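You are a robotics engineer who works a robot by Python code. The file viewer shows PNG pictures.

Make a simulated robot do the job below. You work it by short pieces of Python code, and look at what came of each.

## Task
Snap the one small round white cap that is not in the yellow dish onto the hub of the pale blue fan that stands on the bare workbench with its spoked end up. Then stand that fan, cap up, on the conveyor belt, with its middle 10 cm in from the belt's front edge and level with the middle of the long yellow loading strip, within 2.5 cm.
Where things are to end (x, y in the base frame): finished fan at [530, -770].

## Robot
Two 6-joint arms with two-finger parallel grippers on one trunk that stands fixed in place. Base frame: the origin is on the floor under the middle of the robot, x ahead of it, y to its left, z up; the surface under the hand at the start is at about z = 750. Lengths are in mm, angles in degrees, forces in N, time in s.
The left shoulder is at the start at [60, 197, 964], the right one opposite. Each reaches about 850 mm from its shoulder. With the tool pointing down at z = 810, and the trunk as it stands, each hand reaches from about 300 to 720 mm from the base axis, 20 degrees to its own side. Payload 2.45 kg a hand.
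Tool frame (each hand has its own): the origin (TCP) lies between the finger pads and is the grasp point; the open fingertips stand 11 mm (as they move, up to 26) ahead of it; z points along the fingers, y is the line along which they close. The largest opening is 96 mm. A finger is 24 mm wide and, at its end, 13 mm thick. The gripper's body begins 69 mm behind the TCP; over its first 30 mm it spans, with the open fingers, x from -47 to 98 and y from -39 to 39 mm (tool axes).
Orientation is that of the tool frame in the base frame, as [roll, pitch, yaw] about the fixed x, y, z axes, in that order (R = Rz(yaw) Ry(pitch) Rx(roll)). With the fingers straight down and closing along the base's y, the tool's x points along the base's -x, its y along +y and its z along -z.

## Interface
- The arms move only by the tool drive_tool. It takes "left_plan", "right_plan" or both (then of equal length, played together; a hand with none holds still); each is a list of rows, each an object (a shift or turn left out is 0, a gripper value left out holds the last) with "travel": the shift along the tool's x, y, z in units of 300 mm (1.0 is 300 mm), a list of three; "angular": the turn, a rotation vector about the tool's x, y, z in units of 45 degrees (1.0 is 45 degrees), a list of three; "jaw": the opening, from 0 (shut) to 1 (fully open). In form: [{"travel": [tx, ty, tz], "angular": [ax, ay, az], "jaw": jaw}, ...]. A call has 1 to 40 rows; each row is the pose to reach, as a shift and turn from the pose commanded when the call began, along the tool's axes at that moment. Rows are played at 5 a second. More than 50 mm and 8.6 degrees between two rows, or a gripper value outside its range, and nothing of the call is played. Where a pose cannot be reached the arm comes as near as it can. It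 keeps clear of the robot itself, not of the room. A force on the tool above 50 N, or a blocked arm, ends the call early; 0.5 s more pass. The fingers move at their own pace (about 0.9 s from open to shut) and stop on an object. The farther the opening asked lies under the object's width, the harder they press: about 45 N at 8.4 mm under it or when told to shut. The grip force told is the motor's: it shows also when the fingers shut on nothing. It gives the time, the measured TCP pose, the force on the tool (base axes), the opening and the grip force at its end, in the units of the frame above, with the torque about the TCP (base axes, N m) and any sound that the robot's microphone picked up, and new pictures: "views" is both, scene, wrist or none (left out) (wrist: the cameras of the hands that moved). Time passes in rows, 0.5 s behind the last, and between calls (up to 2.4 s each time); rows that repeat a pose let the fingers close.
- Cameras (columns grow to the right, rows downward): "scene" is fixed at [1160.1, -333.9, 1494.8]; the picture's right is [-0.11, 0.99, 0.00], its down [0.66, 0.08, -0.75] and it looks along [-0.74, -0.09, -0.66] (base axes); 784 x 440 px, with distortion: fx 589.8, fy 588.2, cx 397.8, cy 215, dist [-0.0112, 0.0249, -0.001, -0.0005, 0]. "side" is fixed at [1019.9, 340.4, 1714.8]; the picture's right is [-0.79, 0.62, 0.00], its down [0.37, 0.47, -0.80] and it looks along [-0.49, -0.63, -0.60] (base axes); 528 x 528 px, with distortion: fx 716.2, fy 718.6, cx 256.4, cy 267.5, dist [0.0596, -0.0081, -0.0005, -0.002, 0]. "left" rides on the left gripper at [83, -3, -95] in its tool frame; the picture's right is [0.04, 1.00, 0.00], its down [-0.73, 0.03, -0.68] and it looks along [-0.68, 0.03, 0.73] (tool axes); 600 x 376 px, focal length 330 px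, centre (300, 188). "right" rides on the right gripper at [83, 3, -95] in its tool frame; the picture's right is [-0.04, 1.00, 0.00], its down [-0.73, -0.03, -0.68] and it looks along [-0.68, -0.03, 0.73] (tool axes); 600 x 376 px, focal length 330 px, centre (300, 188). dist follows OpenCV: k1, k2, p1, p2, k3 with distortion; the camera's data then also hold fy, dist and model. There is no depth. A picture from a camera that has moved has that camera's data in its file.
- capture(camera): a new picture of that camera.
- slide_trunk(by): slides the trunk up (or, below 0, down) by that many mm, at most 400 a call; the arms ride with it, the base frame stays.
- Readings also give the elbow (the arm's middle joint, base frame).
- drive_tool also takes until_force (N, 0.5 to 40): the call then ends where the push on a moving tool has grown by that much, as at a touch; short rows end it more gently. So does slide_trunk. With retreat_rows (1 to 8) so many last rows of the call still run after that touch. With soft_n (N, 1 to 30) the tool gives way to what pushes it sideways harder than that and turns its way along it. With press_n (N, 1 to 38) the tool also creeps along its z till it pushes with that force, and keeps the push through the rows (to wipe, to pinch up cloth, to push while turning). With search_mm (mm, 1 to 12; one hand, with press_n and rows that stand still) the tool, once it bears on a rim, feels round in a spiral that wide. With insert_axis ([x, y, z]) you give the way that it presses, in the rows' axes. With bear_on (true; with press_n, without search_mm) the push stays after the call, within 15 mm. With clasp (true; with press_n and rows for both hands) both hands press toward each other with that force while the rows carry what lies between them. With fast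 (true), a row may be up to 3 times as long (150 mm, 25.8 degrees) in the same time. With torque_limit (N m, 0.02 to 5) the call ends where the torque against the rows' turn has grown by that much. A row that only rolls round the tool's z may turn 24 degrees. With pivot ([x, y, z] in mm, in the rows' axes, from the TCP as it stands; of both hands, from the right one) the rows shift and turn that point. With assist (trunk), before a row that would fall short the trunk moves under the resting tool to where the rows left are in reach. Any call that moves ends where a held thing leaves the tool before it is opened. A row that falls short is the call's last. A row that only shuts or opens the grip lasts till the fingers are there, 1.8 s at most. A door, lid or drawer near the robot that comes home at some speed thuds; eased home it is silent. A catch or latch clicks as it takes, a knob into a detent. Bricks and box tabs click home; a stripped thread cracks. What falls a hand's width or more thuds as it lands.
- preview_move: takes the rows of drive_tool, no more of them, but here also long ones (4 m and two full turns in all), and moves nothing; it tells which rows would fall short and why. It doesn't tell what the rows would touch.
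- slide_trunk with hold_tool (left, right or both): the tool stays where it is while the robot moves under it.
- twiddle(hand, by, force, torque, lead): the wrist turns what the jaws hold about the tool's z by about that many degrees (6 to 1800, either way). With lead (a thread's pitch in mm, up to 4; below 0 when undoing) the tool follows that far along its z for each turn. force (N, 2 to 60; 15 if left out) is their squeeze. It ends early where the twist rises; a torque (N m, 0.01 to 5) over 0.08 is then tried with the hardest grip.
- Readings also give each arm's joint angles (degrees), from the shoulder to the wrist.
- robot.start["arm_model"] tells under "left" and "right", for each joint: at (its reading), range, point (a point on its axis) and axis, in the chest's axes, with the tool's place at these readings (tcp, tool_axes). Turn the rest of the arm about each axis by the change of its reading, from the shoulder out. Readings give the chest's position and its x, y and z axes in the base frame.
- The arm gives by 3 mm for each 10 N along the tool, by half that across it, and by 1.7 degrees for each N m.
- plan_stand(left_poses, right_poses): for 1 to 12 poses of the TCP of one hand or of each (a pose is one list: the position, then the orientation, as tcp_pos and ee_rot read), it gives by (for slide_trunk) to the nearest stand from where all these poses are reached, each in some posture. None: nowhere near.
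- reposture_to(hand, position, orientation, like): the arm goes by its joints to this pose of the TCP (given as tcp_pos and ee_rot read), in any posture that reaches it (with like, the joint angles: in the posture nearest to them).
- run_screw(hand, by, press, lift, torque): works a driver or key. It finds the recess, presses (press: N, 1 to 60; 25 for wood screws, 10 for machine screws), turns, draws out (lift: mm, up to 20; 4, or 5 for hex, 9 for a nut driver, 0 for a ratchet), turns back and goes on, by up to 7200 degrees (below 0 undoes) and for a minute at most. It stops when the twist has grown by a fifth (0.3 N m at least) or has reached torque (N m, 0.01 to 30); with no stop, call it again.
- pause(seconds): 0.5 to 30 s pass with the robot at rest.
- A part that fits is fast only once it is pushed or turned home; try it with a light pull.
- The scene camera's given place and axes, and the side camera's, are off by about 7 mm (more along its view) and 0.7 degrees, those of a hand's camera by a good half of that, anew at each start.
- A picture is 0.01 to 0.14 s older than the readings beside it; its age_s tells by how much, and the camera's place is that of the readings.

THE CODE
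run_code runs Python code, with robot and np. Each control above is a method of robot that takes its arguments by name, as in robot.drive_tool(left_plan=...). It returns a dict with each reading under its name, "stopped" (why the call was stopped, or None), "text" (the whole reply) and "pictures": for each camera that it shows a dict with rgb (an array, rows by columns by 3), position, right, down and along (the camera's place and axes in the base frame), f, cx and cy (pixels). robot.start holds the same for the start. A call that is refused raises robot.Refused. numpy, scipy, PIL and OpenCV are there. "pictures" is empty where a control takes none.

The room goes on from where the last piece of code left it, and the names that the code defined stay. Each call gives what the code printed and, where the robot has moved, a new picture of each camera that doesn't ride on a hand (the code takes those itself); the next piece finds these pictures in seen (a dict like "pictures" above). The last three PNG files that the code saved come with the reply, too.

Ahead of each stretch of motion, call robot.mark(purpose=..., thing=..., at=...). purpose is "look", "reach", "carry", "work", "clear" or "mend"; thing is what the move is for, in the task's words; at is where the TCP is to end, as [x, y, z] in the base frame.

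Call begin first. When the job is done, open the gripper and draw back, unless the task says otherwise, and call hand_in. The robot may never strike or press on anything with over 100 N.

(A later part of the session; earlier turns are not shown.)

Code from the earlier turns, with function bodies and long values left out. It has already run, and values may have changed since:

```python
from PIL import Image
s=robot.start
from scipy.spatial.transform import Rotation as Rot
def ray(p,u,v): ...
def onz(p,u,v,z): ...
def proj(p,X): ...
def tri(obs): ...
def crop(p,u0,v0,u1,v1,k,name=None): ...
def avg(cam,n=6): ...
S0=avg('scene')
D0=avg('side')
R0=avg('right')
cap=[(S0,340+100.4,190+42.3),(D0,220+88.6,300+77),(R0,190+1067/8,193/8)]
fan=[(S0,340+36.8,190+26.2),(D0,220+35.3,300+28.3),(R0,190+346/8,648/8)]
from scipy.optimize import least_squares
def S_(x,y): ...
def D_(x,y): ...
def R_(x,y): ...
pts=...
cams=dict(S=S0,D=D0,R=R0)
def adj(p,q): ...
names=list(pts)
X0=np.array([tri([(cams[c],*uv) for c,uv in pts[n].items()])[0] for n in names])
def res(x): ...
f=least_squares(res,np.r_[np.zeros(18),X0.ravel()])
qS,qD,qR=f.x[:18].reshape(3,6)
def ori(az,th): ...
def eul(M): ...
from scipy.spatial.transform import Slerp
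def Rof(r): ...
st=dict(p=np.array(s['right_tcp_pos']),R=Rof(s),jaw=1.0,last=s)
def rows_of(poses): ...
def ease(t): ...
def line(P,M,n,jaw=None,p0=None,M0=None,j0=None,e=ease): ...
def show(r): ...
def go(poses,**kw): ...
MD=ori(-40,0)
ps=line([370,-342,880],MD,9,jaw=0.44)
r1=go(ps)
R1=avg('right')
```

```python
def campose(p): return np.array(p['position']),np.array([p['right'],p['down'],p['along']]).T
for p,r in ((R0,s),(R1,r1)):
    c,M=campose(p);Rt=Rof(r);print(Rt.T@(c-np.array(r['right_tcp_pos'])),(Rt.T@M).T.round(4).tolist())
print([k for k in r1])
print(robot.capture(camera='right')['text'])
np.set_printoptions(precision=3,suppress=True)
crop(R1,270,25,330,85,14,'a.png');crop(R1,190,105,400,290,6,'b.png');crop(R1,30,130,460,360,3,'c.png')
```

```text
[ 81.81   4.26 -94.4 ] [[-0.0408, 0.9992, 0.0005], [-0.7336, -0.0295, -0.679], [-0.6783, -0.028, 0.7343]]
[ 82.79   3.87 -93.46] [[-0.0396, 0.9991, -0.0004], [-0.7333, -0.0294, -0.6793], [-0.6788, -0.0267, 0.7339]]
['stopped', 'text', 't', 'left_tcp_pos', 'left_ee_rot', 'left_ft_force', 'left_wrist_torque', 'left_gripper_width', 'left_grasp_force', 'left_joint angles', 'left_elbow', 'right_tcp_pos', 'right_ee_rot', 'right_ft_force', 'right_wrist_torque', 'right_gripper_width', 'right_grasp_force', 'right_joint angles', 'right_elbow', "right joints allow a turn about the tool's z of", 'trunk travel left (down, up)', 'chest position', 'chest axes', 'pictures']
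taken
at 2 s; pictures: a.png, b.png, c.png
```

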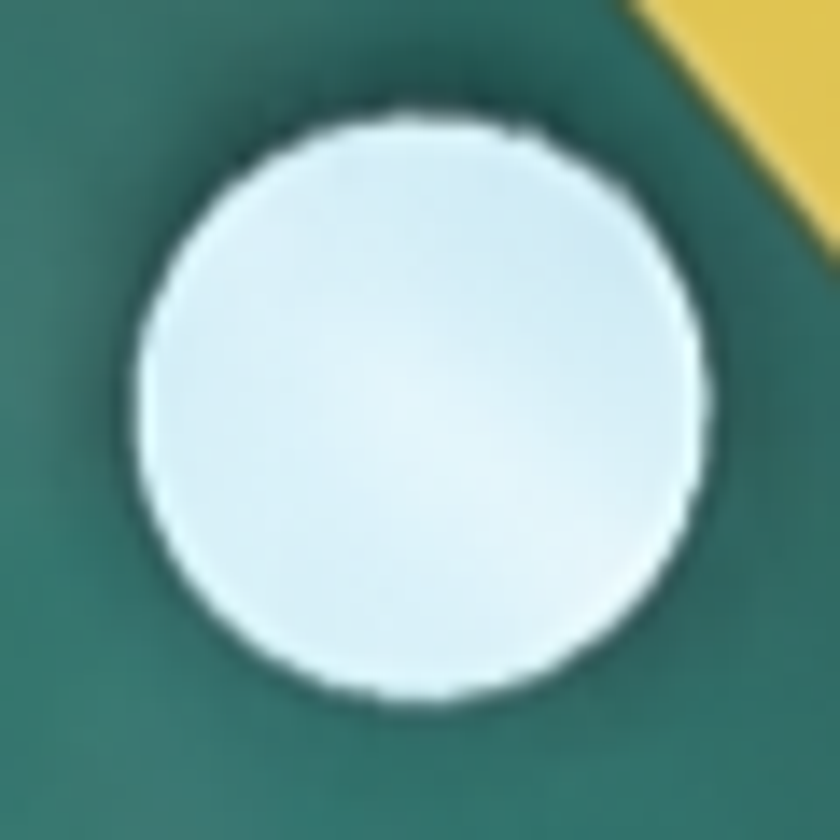

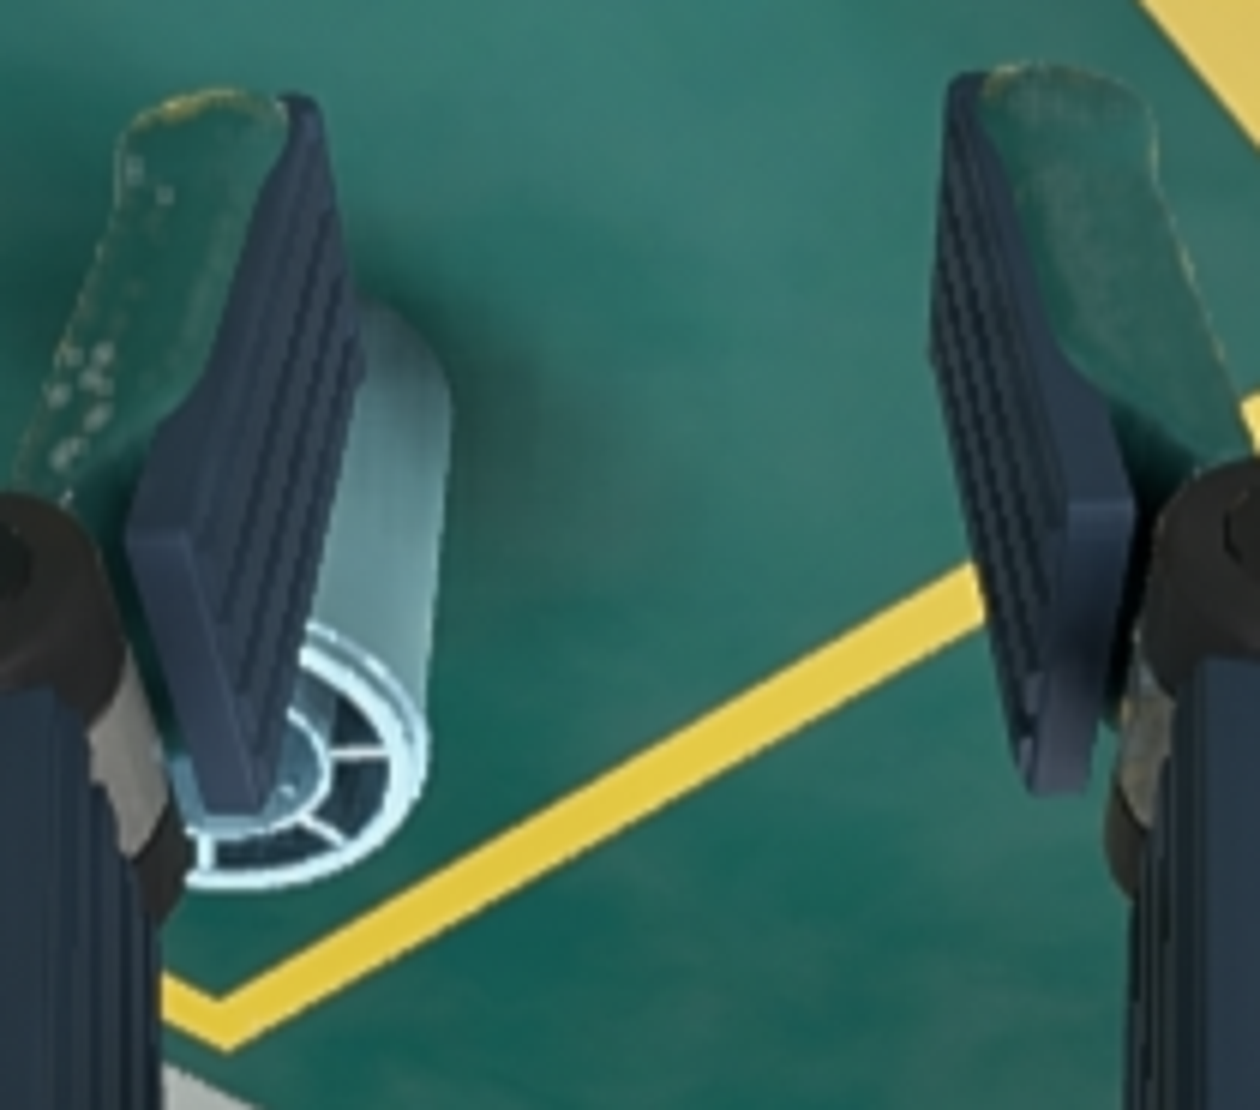

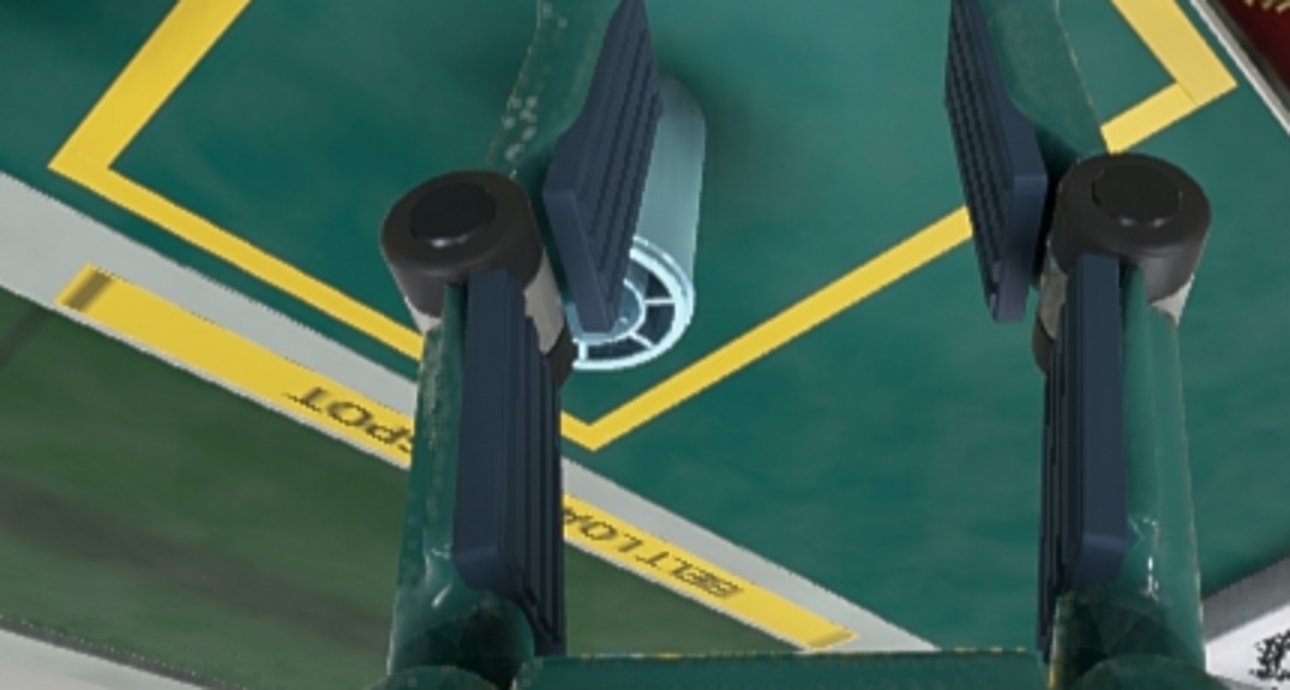

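```python
from scipy.ndimage import map_coordinates
def edge_pts(p,c,r0,r1,angs=np.arange(0,360,5),ch=0,sign=-1):
    im=p['rgb'].astype(float);im=im[...,ch] if ch is not None else im.mean(2);o=[]
    rr=np.arange(r0,r1,0.1)
    for a in np.radians(angs):
        u=c[0]+rr*np.cos(a);v=c[1]+rr*np.sin(a)
        y=map_coordinates(im,[v-0.5,u-0.5],order=3);g=np.gradient(y)*sign;i=np.argmax(g)
        o.append((u[i],v[i]))
    return np.array(o)
def circ_on(p,uv,z):
    P=np.array([onz(p,u,v,z)[:2] for u,v in uv])
    f=least_squares(lambda x:np.linalg.norm(P-x[:2],axis=1)-x[2],np.r_[P.mean(0),14],loss='soft_l1',f_scale=0.2)
    return f.x,np.std(f.fun)
e0=edge_pts(R0,(323.4,24.1),7,16);e1=edge_pts(R1,(300.1,54.1),15,26)
for z in (750,752,754,756): print(z,circ_on(R0,e0,z),circ_on(R1,e1,z))
def c1(x,y): return (30+x/3,130+y/3)
for n,uv in dict(sq_a=c1(47,166),sq_d=c1(593,451),sq_di=c1(590,425),sq_c=c1(1238,85),sq_ci=c1(1175,82),st_a=c1(88,291),st_bc=c1(860,635)).items():
    pts[n]['R1']=uv;print(n,onz(R1,*uv,750),onz(R0,*pts[n]['R'],750) if 'R' in pts[n] else '')
# pads in the tool frame
CAMp=np.array([83,3,-95.]);CAMR=np.array([[-0.0402,0.9992,0.0],[-0.7335,-0.0295,-0.6791],[-0.6785,-0.0273,0.7341]])
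CT=dict(position=CAMp,right=CAMR[0],down=CAMR[1],along=CAMR[2],f=330.5,cx=300.,cy=188.)
def ony(p,u,v,y):
    o,d=ray(p,u,v);return o+d*(y-o[1])/d[1]
def b1(x,y): return (190+x/6,105+y/6)
for n,a,b in (('top near',(185,535),(1070,503)),('top far',(258,810),(1033,790)),('tip near',(318,98),(950,76)),('tip far',(367,360),(927,352))):
    o,da=ray(CT,*b1(*a));o,db=ray(CT,*b1(*b))
    A=np.c_[db,-da];t=np.linalg.lstsq(A,np.array([0,42.2,0]),rcond=None)[0]
    print(n,o+da*t[1],o+db*t[0])
crop(R0,90,125,200,290,7,'a.png');crop(R0,400,125,510,290,7,'b.png')
```

```text
750 (array([ 372.747, -342.096,   13.753]), np.float64(0.16702084791444574)) (array([ 369.913, -341.675,   13.767]), np.float64(0.09647724214770191))
752 (array([ 372.152, -342.203,   13.691]), np.float64(0.1662676524839862)) (array([ 369.353, -341.163,   13.644]), np.float64(0.09561294405561052))
754 (array([ 371.556, -342.309,   13.629]), np.float64(0.16551445989051367)) (array([ 368.793, -340.65 ,   13.52 ]), np.float64(0.09474865136297911))
756 (array([ 370.961, -342.416,   13.567]), np.float64(0.16476127028408855)) (array([ 368.233, -340.138,   13.397]), np.float64(0.09388436406486353))
sq_a [ 301.062 -593.239  750.   ] 
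sq_d [ 514.591 -594.422  750.   ] [ 517.618 -595.894  750.   ]
sq_di [ 501.579 -580.39   750.   ] [ 504.101 -583.199  750.   ]
sq_c [ 515.558 -310.627  750.   ] [ 518.209 -312.556  750.   ]
sq_ci [ 502.633 -323.294  750.   ] [ 504.929 -324.533  750.   ]
st_a [ 333.171 -644.377  750.   ] [ 336.398 -645.932  750.   ]
st_bc [ 726.611 -629.799  750.   ] [ 732.066 -633.666  750.   ]
top near [ 18.165 -22.38  -26.473] [ 18.377  19.818 -26.273]
top far [ -2.209 -22.43  -26.98 ] [ -2.197  19.77  -26.966]
tip near [ 13.449 -22.726  20.706] [13.435 19.474 20.698]
tip far [-10.148 -22.911  22.104] [-10.713  19.277  21.652]
at 2 s; pictures: a.png, b.png
```

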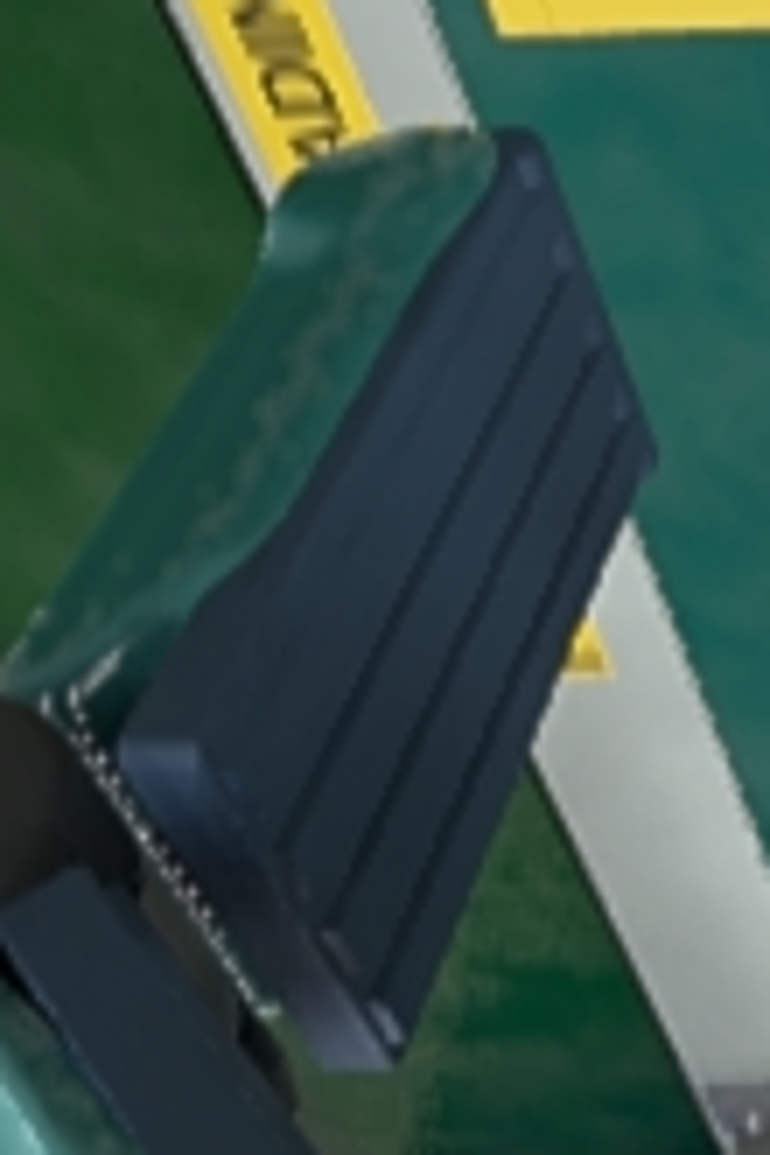

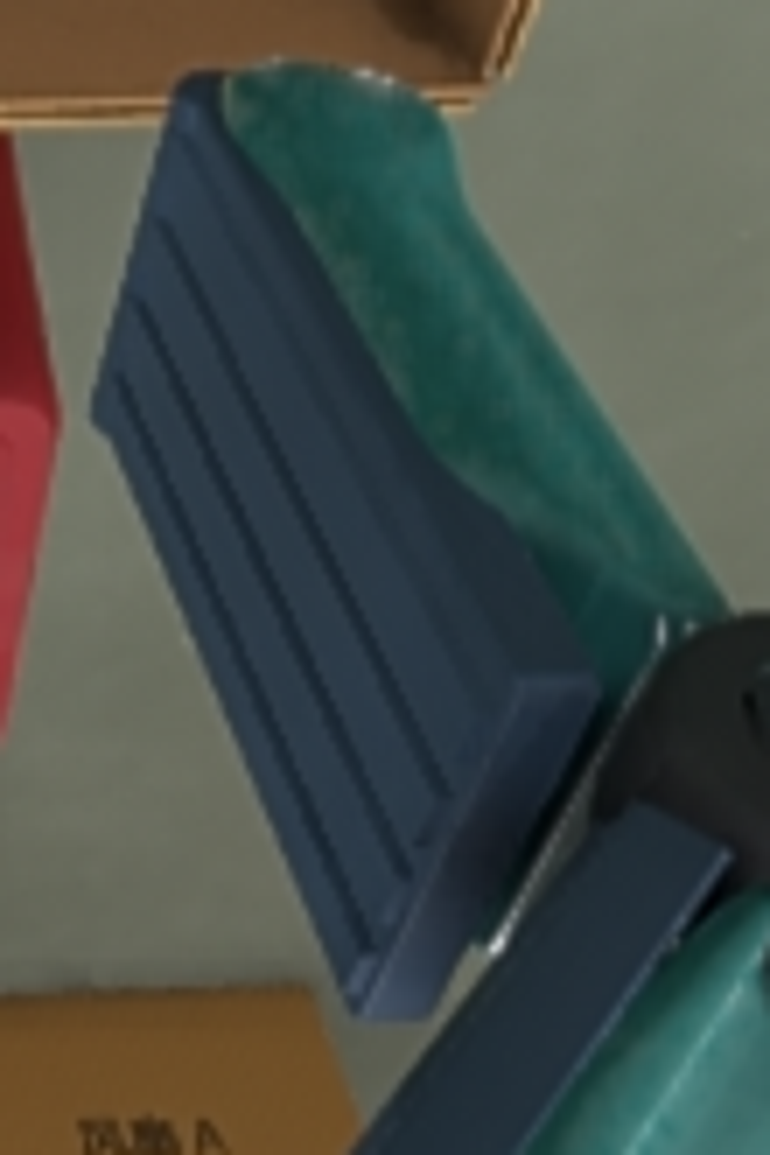

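```python
log=[]
def camtcp(p):
    c,M=campose(p);Rt=M@np.linalg.inv(CAMR.T);return c-Rt@CAMp
def rec(r,p):
    log.append((st['p'].copy(),np.array(r['right_tcp_pos']),camtcp(p)));print('cmd',log[-1][0],'read',log[-1][1],'cam',log[-1][2])
rec(r1,R1)
r2=go(line([371.5,-342,788],MD,5,jaw=0.39))
R2=avg('right');rec(r2,R2)
Image.fromarray(R2['rgb']).resize((1200,752),Image.LANCZOS).save('a.png');crop(R2,220,60,380,200,7,'b.png')
```

```text
cmd [ 370. -342.  880.] read [ 368.1 -340.7  879.7] cam [ 368.895 -340.133  878.19 ]
t 5.0 stop: None | pos [370.1, -341.4, 786.4] rot [179.8, -0.1, 140.1] F [0.4, -0.3, 0.6] T [0.01, 0.0, 0.02] w 37.1 g 0.3 q [21.2, 18.3, 0.0, 126.6, -35.9, 32.7, 48.8] chest [0.6, -1.4, 961.6]
   > right joints allow a turn about the tool's z of: [120.0, -220.0]
cmd [ 371.5 -342.   788. ] read [ 370.1 -341.4  786.4] cam [ 371.982 -340.033  787.417]
at 5 s; pictures: scene, side, a.png, b.png
```

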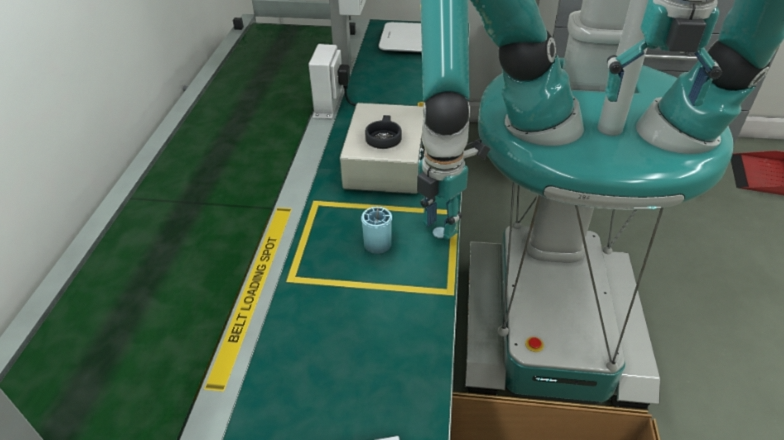

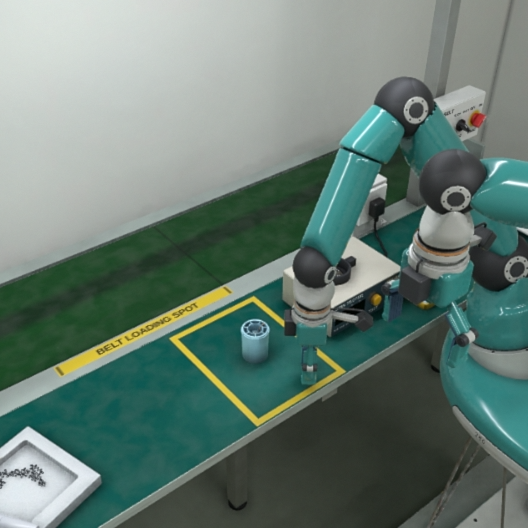

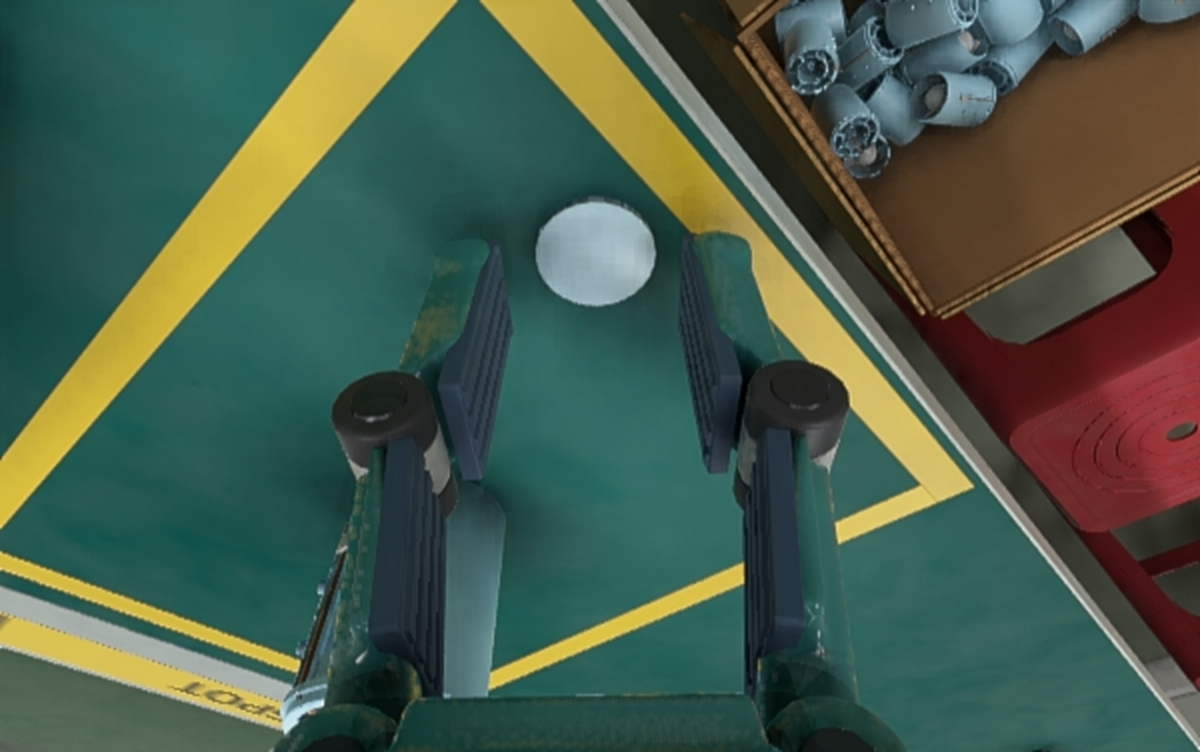

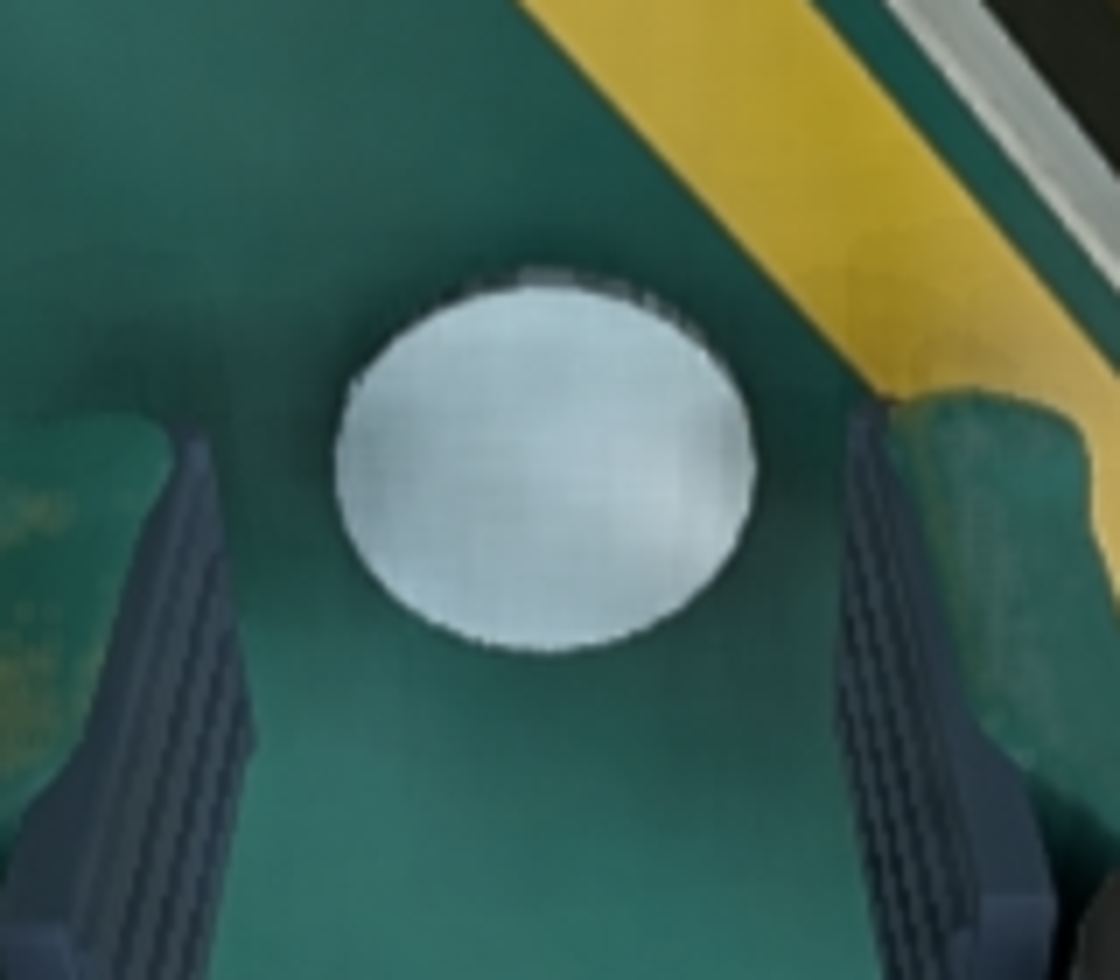

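```python
e2=edge_pts(R2,(298,126.7),22,34)
for z in (750,752,754,756): print(z,circ_on(R0,e0,z)[0],circ_on(R1,e1,z)[0],circ_on(R2,e2,z))
def circ_t(uv,z):
    P=np.array([onz(CT,u,v,z)[:2] for u,v in uv])
    f=least_squares(lambda x:np.linalg.norm(P-x[:2],axis=1)-x[2],np.r_[P.mean(0),14],loss='soft_l1',f_scale=0.2)
    return f.x,np.std(f.fun)
for z in (31,32,33,34,35,36): print(z,circ_t(e2,z))
R2b=avg('right',16)
g=(255*(R2b['rgb']/255.)**0.55).astype(np.uint8)
crop(g,260,88,336,160,14,'a.png')
S2=avg('scene');D2=avg('side')
crop(S2,410,190,470,250,14,'b.png');crop(D2,280,340,340,400,14,'c.png')
def b2(x,y): return (220+x/7,60+y/7)
for n,a,b in (('tip near',(208,428),(852,403)),('tip far',(258,740),(836,722))):
    o,da=ray(CT,*b2(*a));o,db=ray(CT,*b2(*b))
    A=np.c_[db,-da];t=np.linalg.lstsq(A,np.array([0,37.2,0]),rcond=None)[0]
    print(n,o+da*t[1],o+db*t[0])
```

```text
750 [ 372.747 -342.096   13.753] [ 369.913 -341.675   13.767] (array([ 372.297, -341.923,   14.045]), np.float64(0.08990913753799486))
752 [ 372.152 -342.203   13.691] [ 369.353 -341.163   13.644] (array([ 371.356, -341.062,   13.833]), np.float64(0.0885511141620385))
754 [ 371.556 -342.309   13.629] [ 368.793 -340.65    13.52 ] (array([ 370.416, -340.201,   13.621]), np.float64(0.08719312971592749))
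756 [ 370.961 -342.416   13.567] [ 368.233 -340.138   13.397] (array([ 369.476, -339.34 ,   13.409]), np.float64(0.08583518420569637))
31 (array([ 2.604, -1.219, 13.371]), np.float64(0.08911249050541153))
32 (array([ 1.966, -1.253, 13.478]), np.float64(0.08982046675937555))
33 (array([ 1.328, -1.286, 13.584]), np.float64(0.09052845861993089))
34 (array([ 0.69, -1.32, 13.69]), np.float64(0.09123646604230605))
35 (array([ 0.052, -1.353, 13.796]), np.float64(0.09194448886999187))
36 (array([-0.586, -1.387, 13.902]), np.float64(0.09265252751744815))
tip near [ 12.793 -20.227  21.763] [12.905 16.972 21.83 ]
tip far [-10.108 -20.247  21.407] [-10.118  16.953  21.399]
at 5 s; pictures: a.png, b.png, c.png
```

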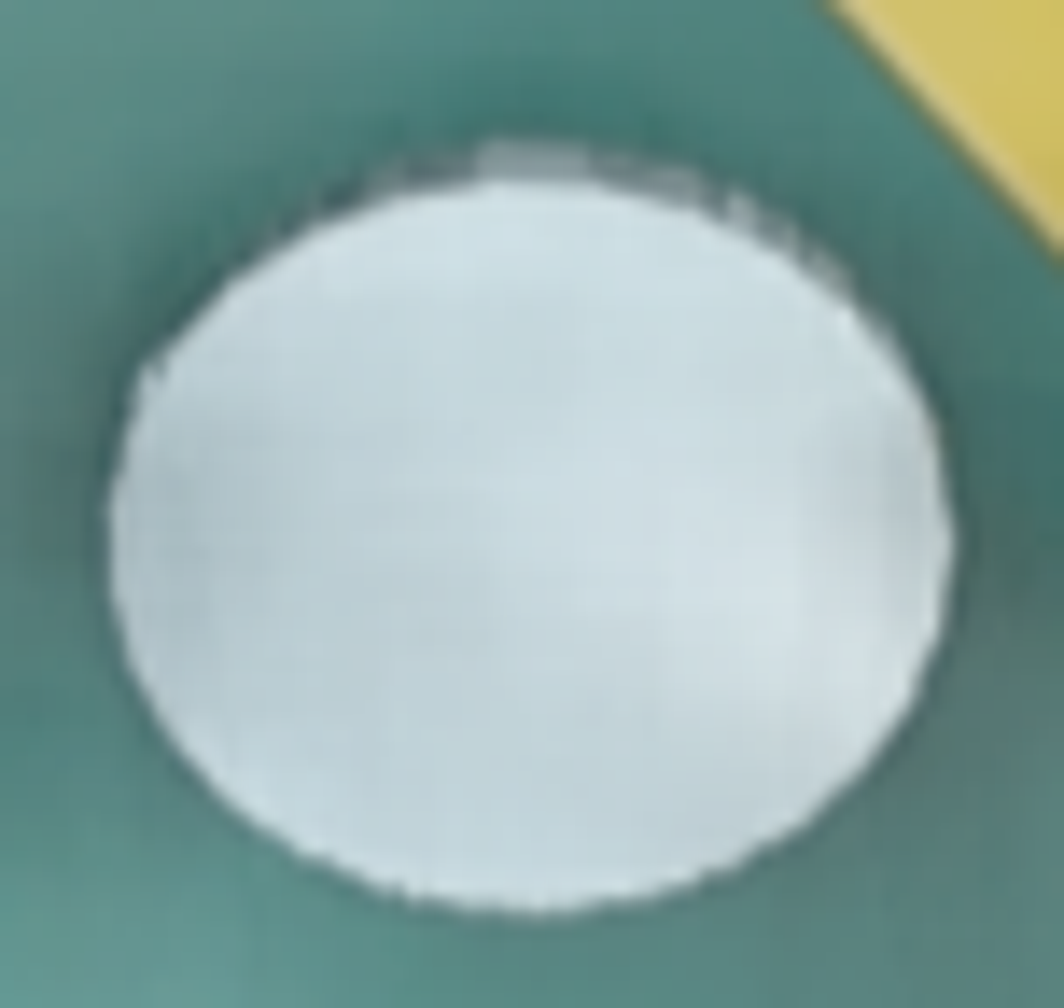

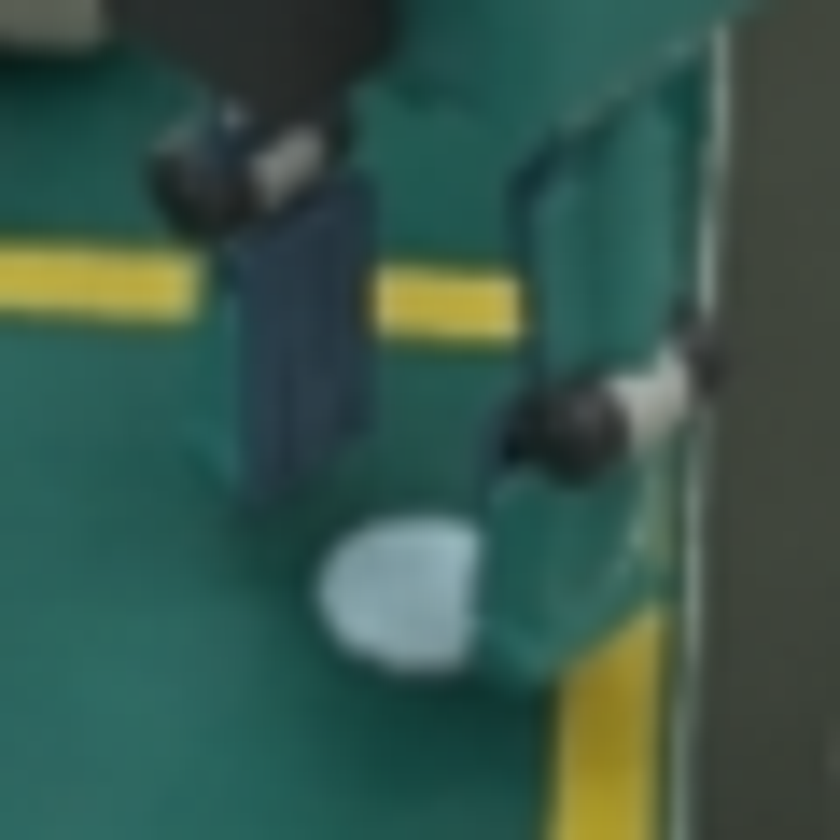

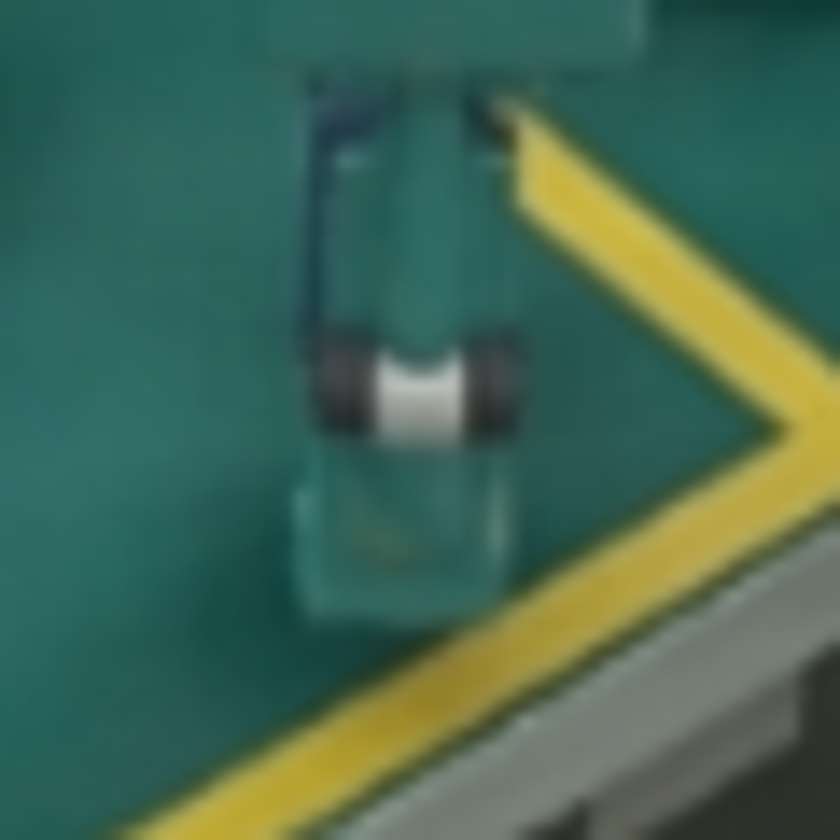

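```python
zs=[785,782,780,778.5,777,776,775,774,773,772,771,770,769,768]
ps=[(np.array([371.5,-342,z]),MD,0.35) for z in zs]
r3=go(ps,until_force=2.5)
R3=avg('right');rec(r3,R3)
crop(R3,220,80,380,220,7,'b.png')
```

```text
t 7.2 stop: stopped in row 8 (right hand): the force on the tool changed by as much as was asked; the commanded pose now lies on the row's line, as far along as the tool got | pos [370.4, -340.5, 775.6] rot [179.9, -0.1, 140.1] F [0.8, -0.3, 2.6] T [-0.02, 0.02, 0.01] w 33.1 g 0.0 q [21.8, 20.0, 0.0, 126.9, -37.9, 31.0, 50.6] chest [0.5, -1.4, 961.6]
   > right joints allow a turn about the tool's z of: [120.0, -220.0]
   > stopped in row 8 (right hand): the force on the tool changed by as much as was asked; the commanded pose now lies on the row's line, as far along as the tool got
cmd [ 370.4 -340.5  775.6] read [ 370.4 -340.5  775.6] cam [ 372.328 -340.702  775.377]
at 7 s; pictures: scene, side, b.png
```

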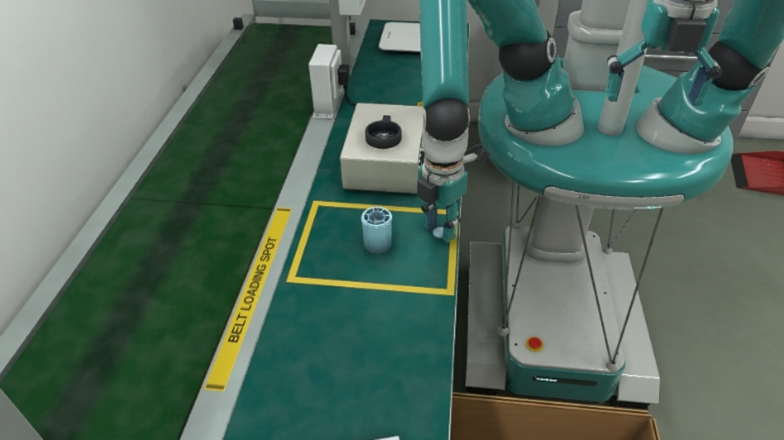

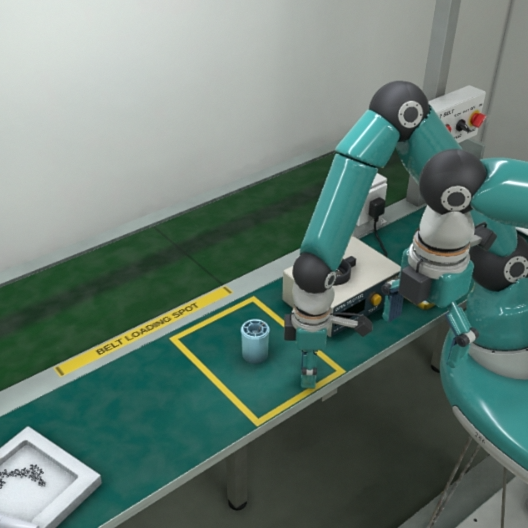

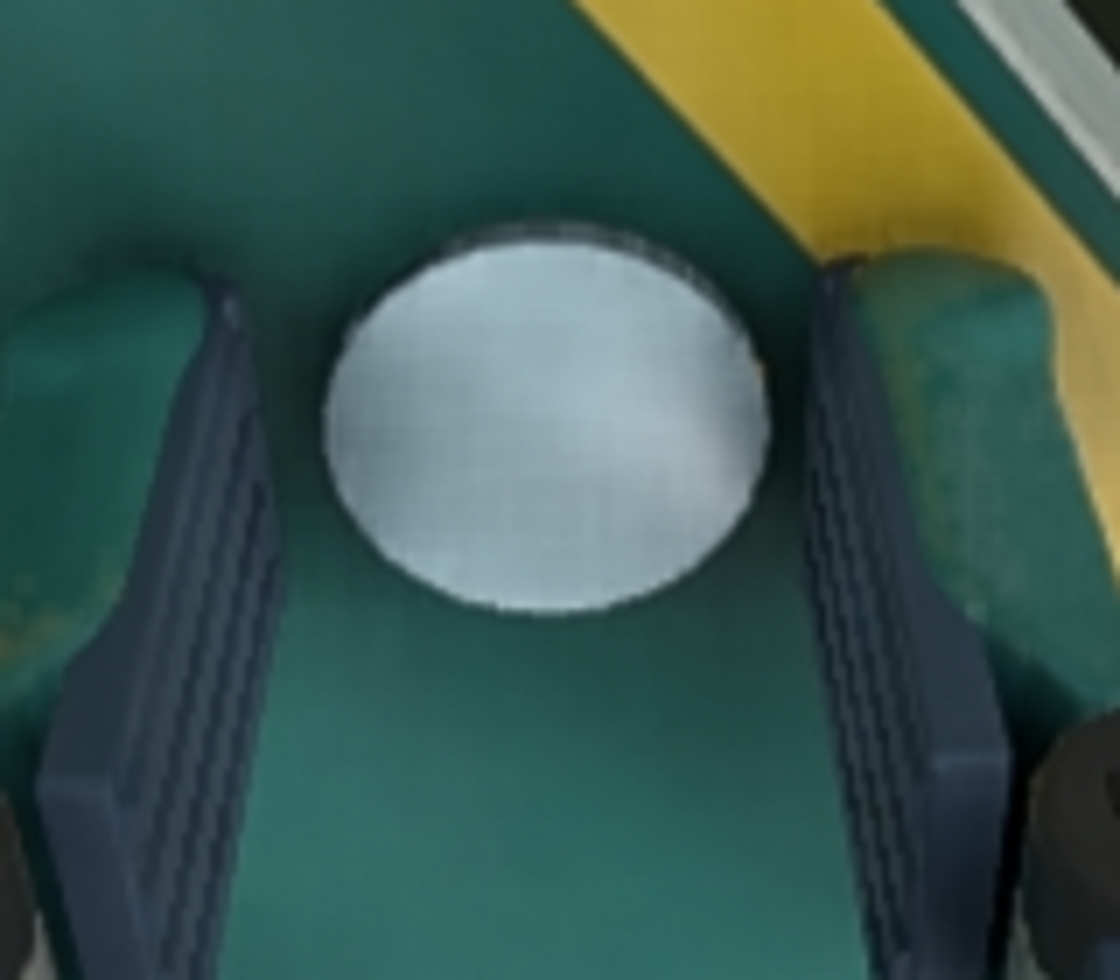

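```python
st['p']=np.array([371.5,-342,776.4]);st['R']=MD
P=np.array([371.5,-342,777.4])
r4=go([(P,MD,0.30),(P,MD,0.26),(P,MD,0.225),(P,MD,0.225)])
R4=avg('right');rec(r4,R4)
crop(R4,220,80,380,220,7,'b.png')
e3=edge_pts(R3,(298.2,141),22,36);print(circ_t(e3,21.5))
```

```text
t 8.4 stop: None | pos [372.6, -341.8, 776.2] rot [180.0, 0.1, 140.0] F [0.4, 0.1, 0.0] T [0.0, 0.0, 0.02] w 25.7 g 13.9 q [21.6, 20.0, 0.0, 126.6, -37.7, 31.3, 50.5] chest [0.6, -1.4, 961.6]
   > right joints allow a turn about the tool's z of: [120.0, -220.0]
cmd [ 371.5 -342.   777.4] read [ 372.6 -341.8  776.2] cam [ 373.674 -340.695  775.776]
(array([ 1.612, -1.106, 13.531]), np.float64(0.11018912207611385))
at 8 s; pictures: scene, side, b.png
```

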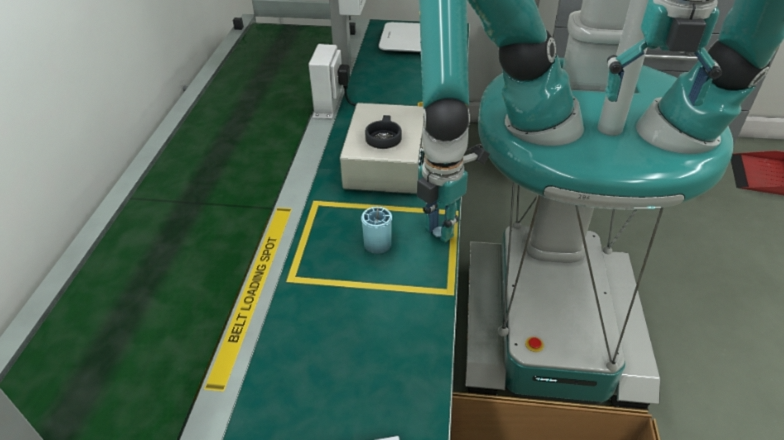

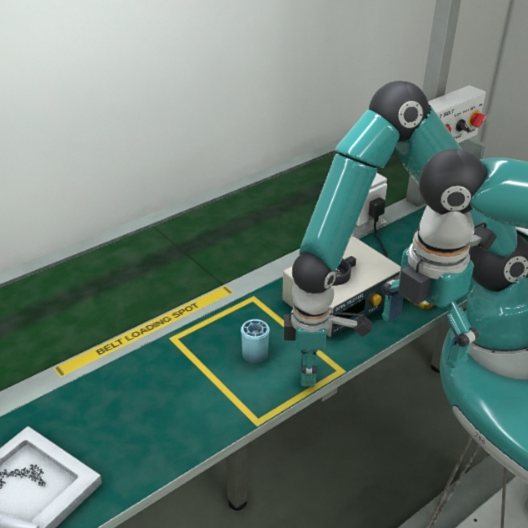

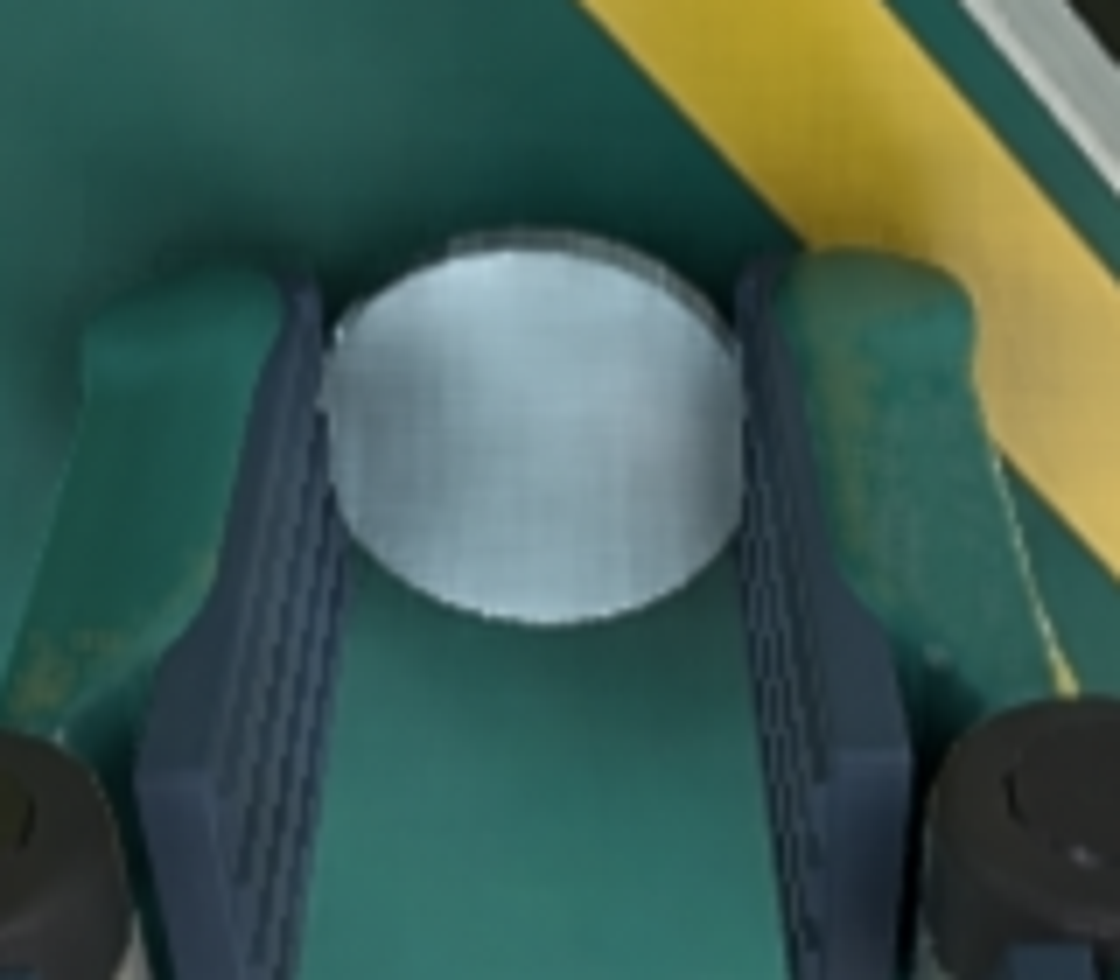

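```python
def bez(cps,n,M0=None,M1=None,j0=None,j1=None,e=ease):
    cps=[np.array(c,float) for c in cps];o=[]
    M0=st['R'] if M0 is None else M0;M1=M0 if M1 is None else M1
    sl=Slerp([0,1],Rot.from_matrix([M0,M1]))
    ts=np.linspace(0,1,400)
    def at(t):
        q=cps
        while len(q)>1:q=[a*(1-t)+b*t for a,b in zip(q[:-1],q[1:])]
        return q[0]
    C=np.array([at(t) for t in ts]);L=np.r_[0,np.cumsum(np.linalg.norm(np.diff(C,axis=0),axis=1))];L/=L[-1]
    for i in range(1,n+1):
        f=min(e(i/n),1);t=np.interp(f,L,ts)
        o.append((at(t),sl(f).as_matrix(),None if j1 is None else j0+(j1-j0)*f))
    return o
print(onz(R0,*fan[2][1:],817))
robot.mark(purpose='carry',thing='small round white cap',at=[411,-453,843])
r5=go(bez([st['p'],[371.5,-342,875],[392,-400,890],[411.2,-452.9,880]],10,e=lambda t:0.8*t*t*(3-2*t)+0.2*t))
R5=avg('right',10);rec(r5,R5)
crop(R5,210,30,390,200,6,'b.png')
```

```text
[ 411.328 -452.945  817.   ]
t 10.9 stop: None | pos [409.9, -451.5, 878.0] rot [180.0, 0.0, 140.0] F [-0.4, -0.4, 0.4] T [0.01, 0.02, 0.02] w 25.7 g 13.5 q [28.8, 16.1, 0.0, 100.1, -21.2, 55.8, 21.9] chest [0.6, -1.4, 961.6]
   > right joints allow a turn about the tool's z of: [150.0, -190.0]
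cmd [ 411.2 -452.9  880. ] read [ 409.9 -451.5  878. ] cam [ 411.557 -450.396  877.914]
at 11 s; pictures: scene, side, b.png
```

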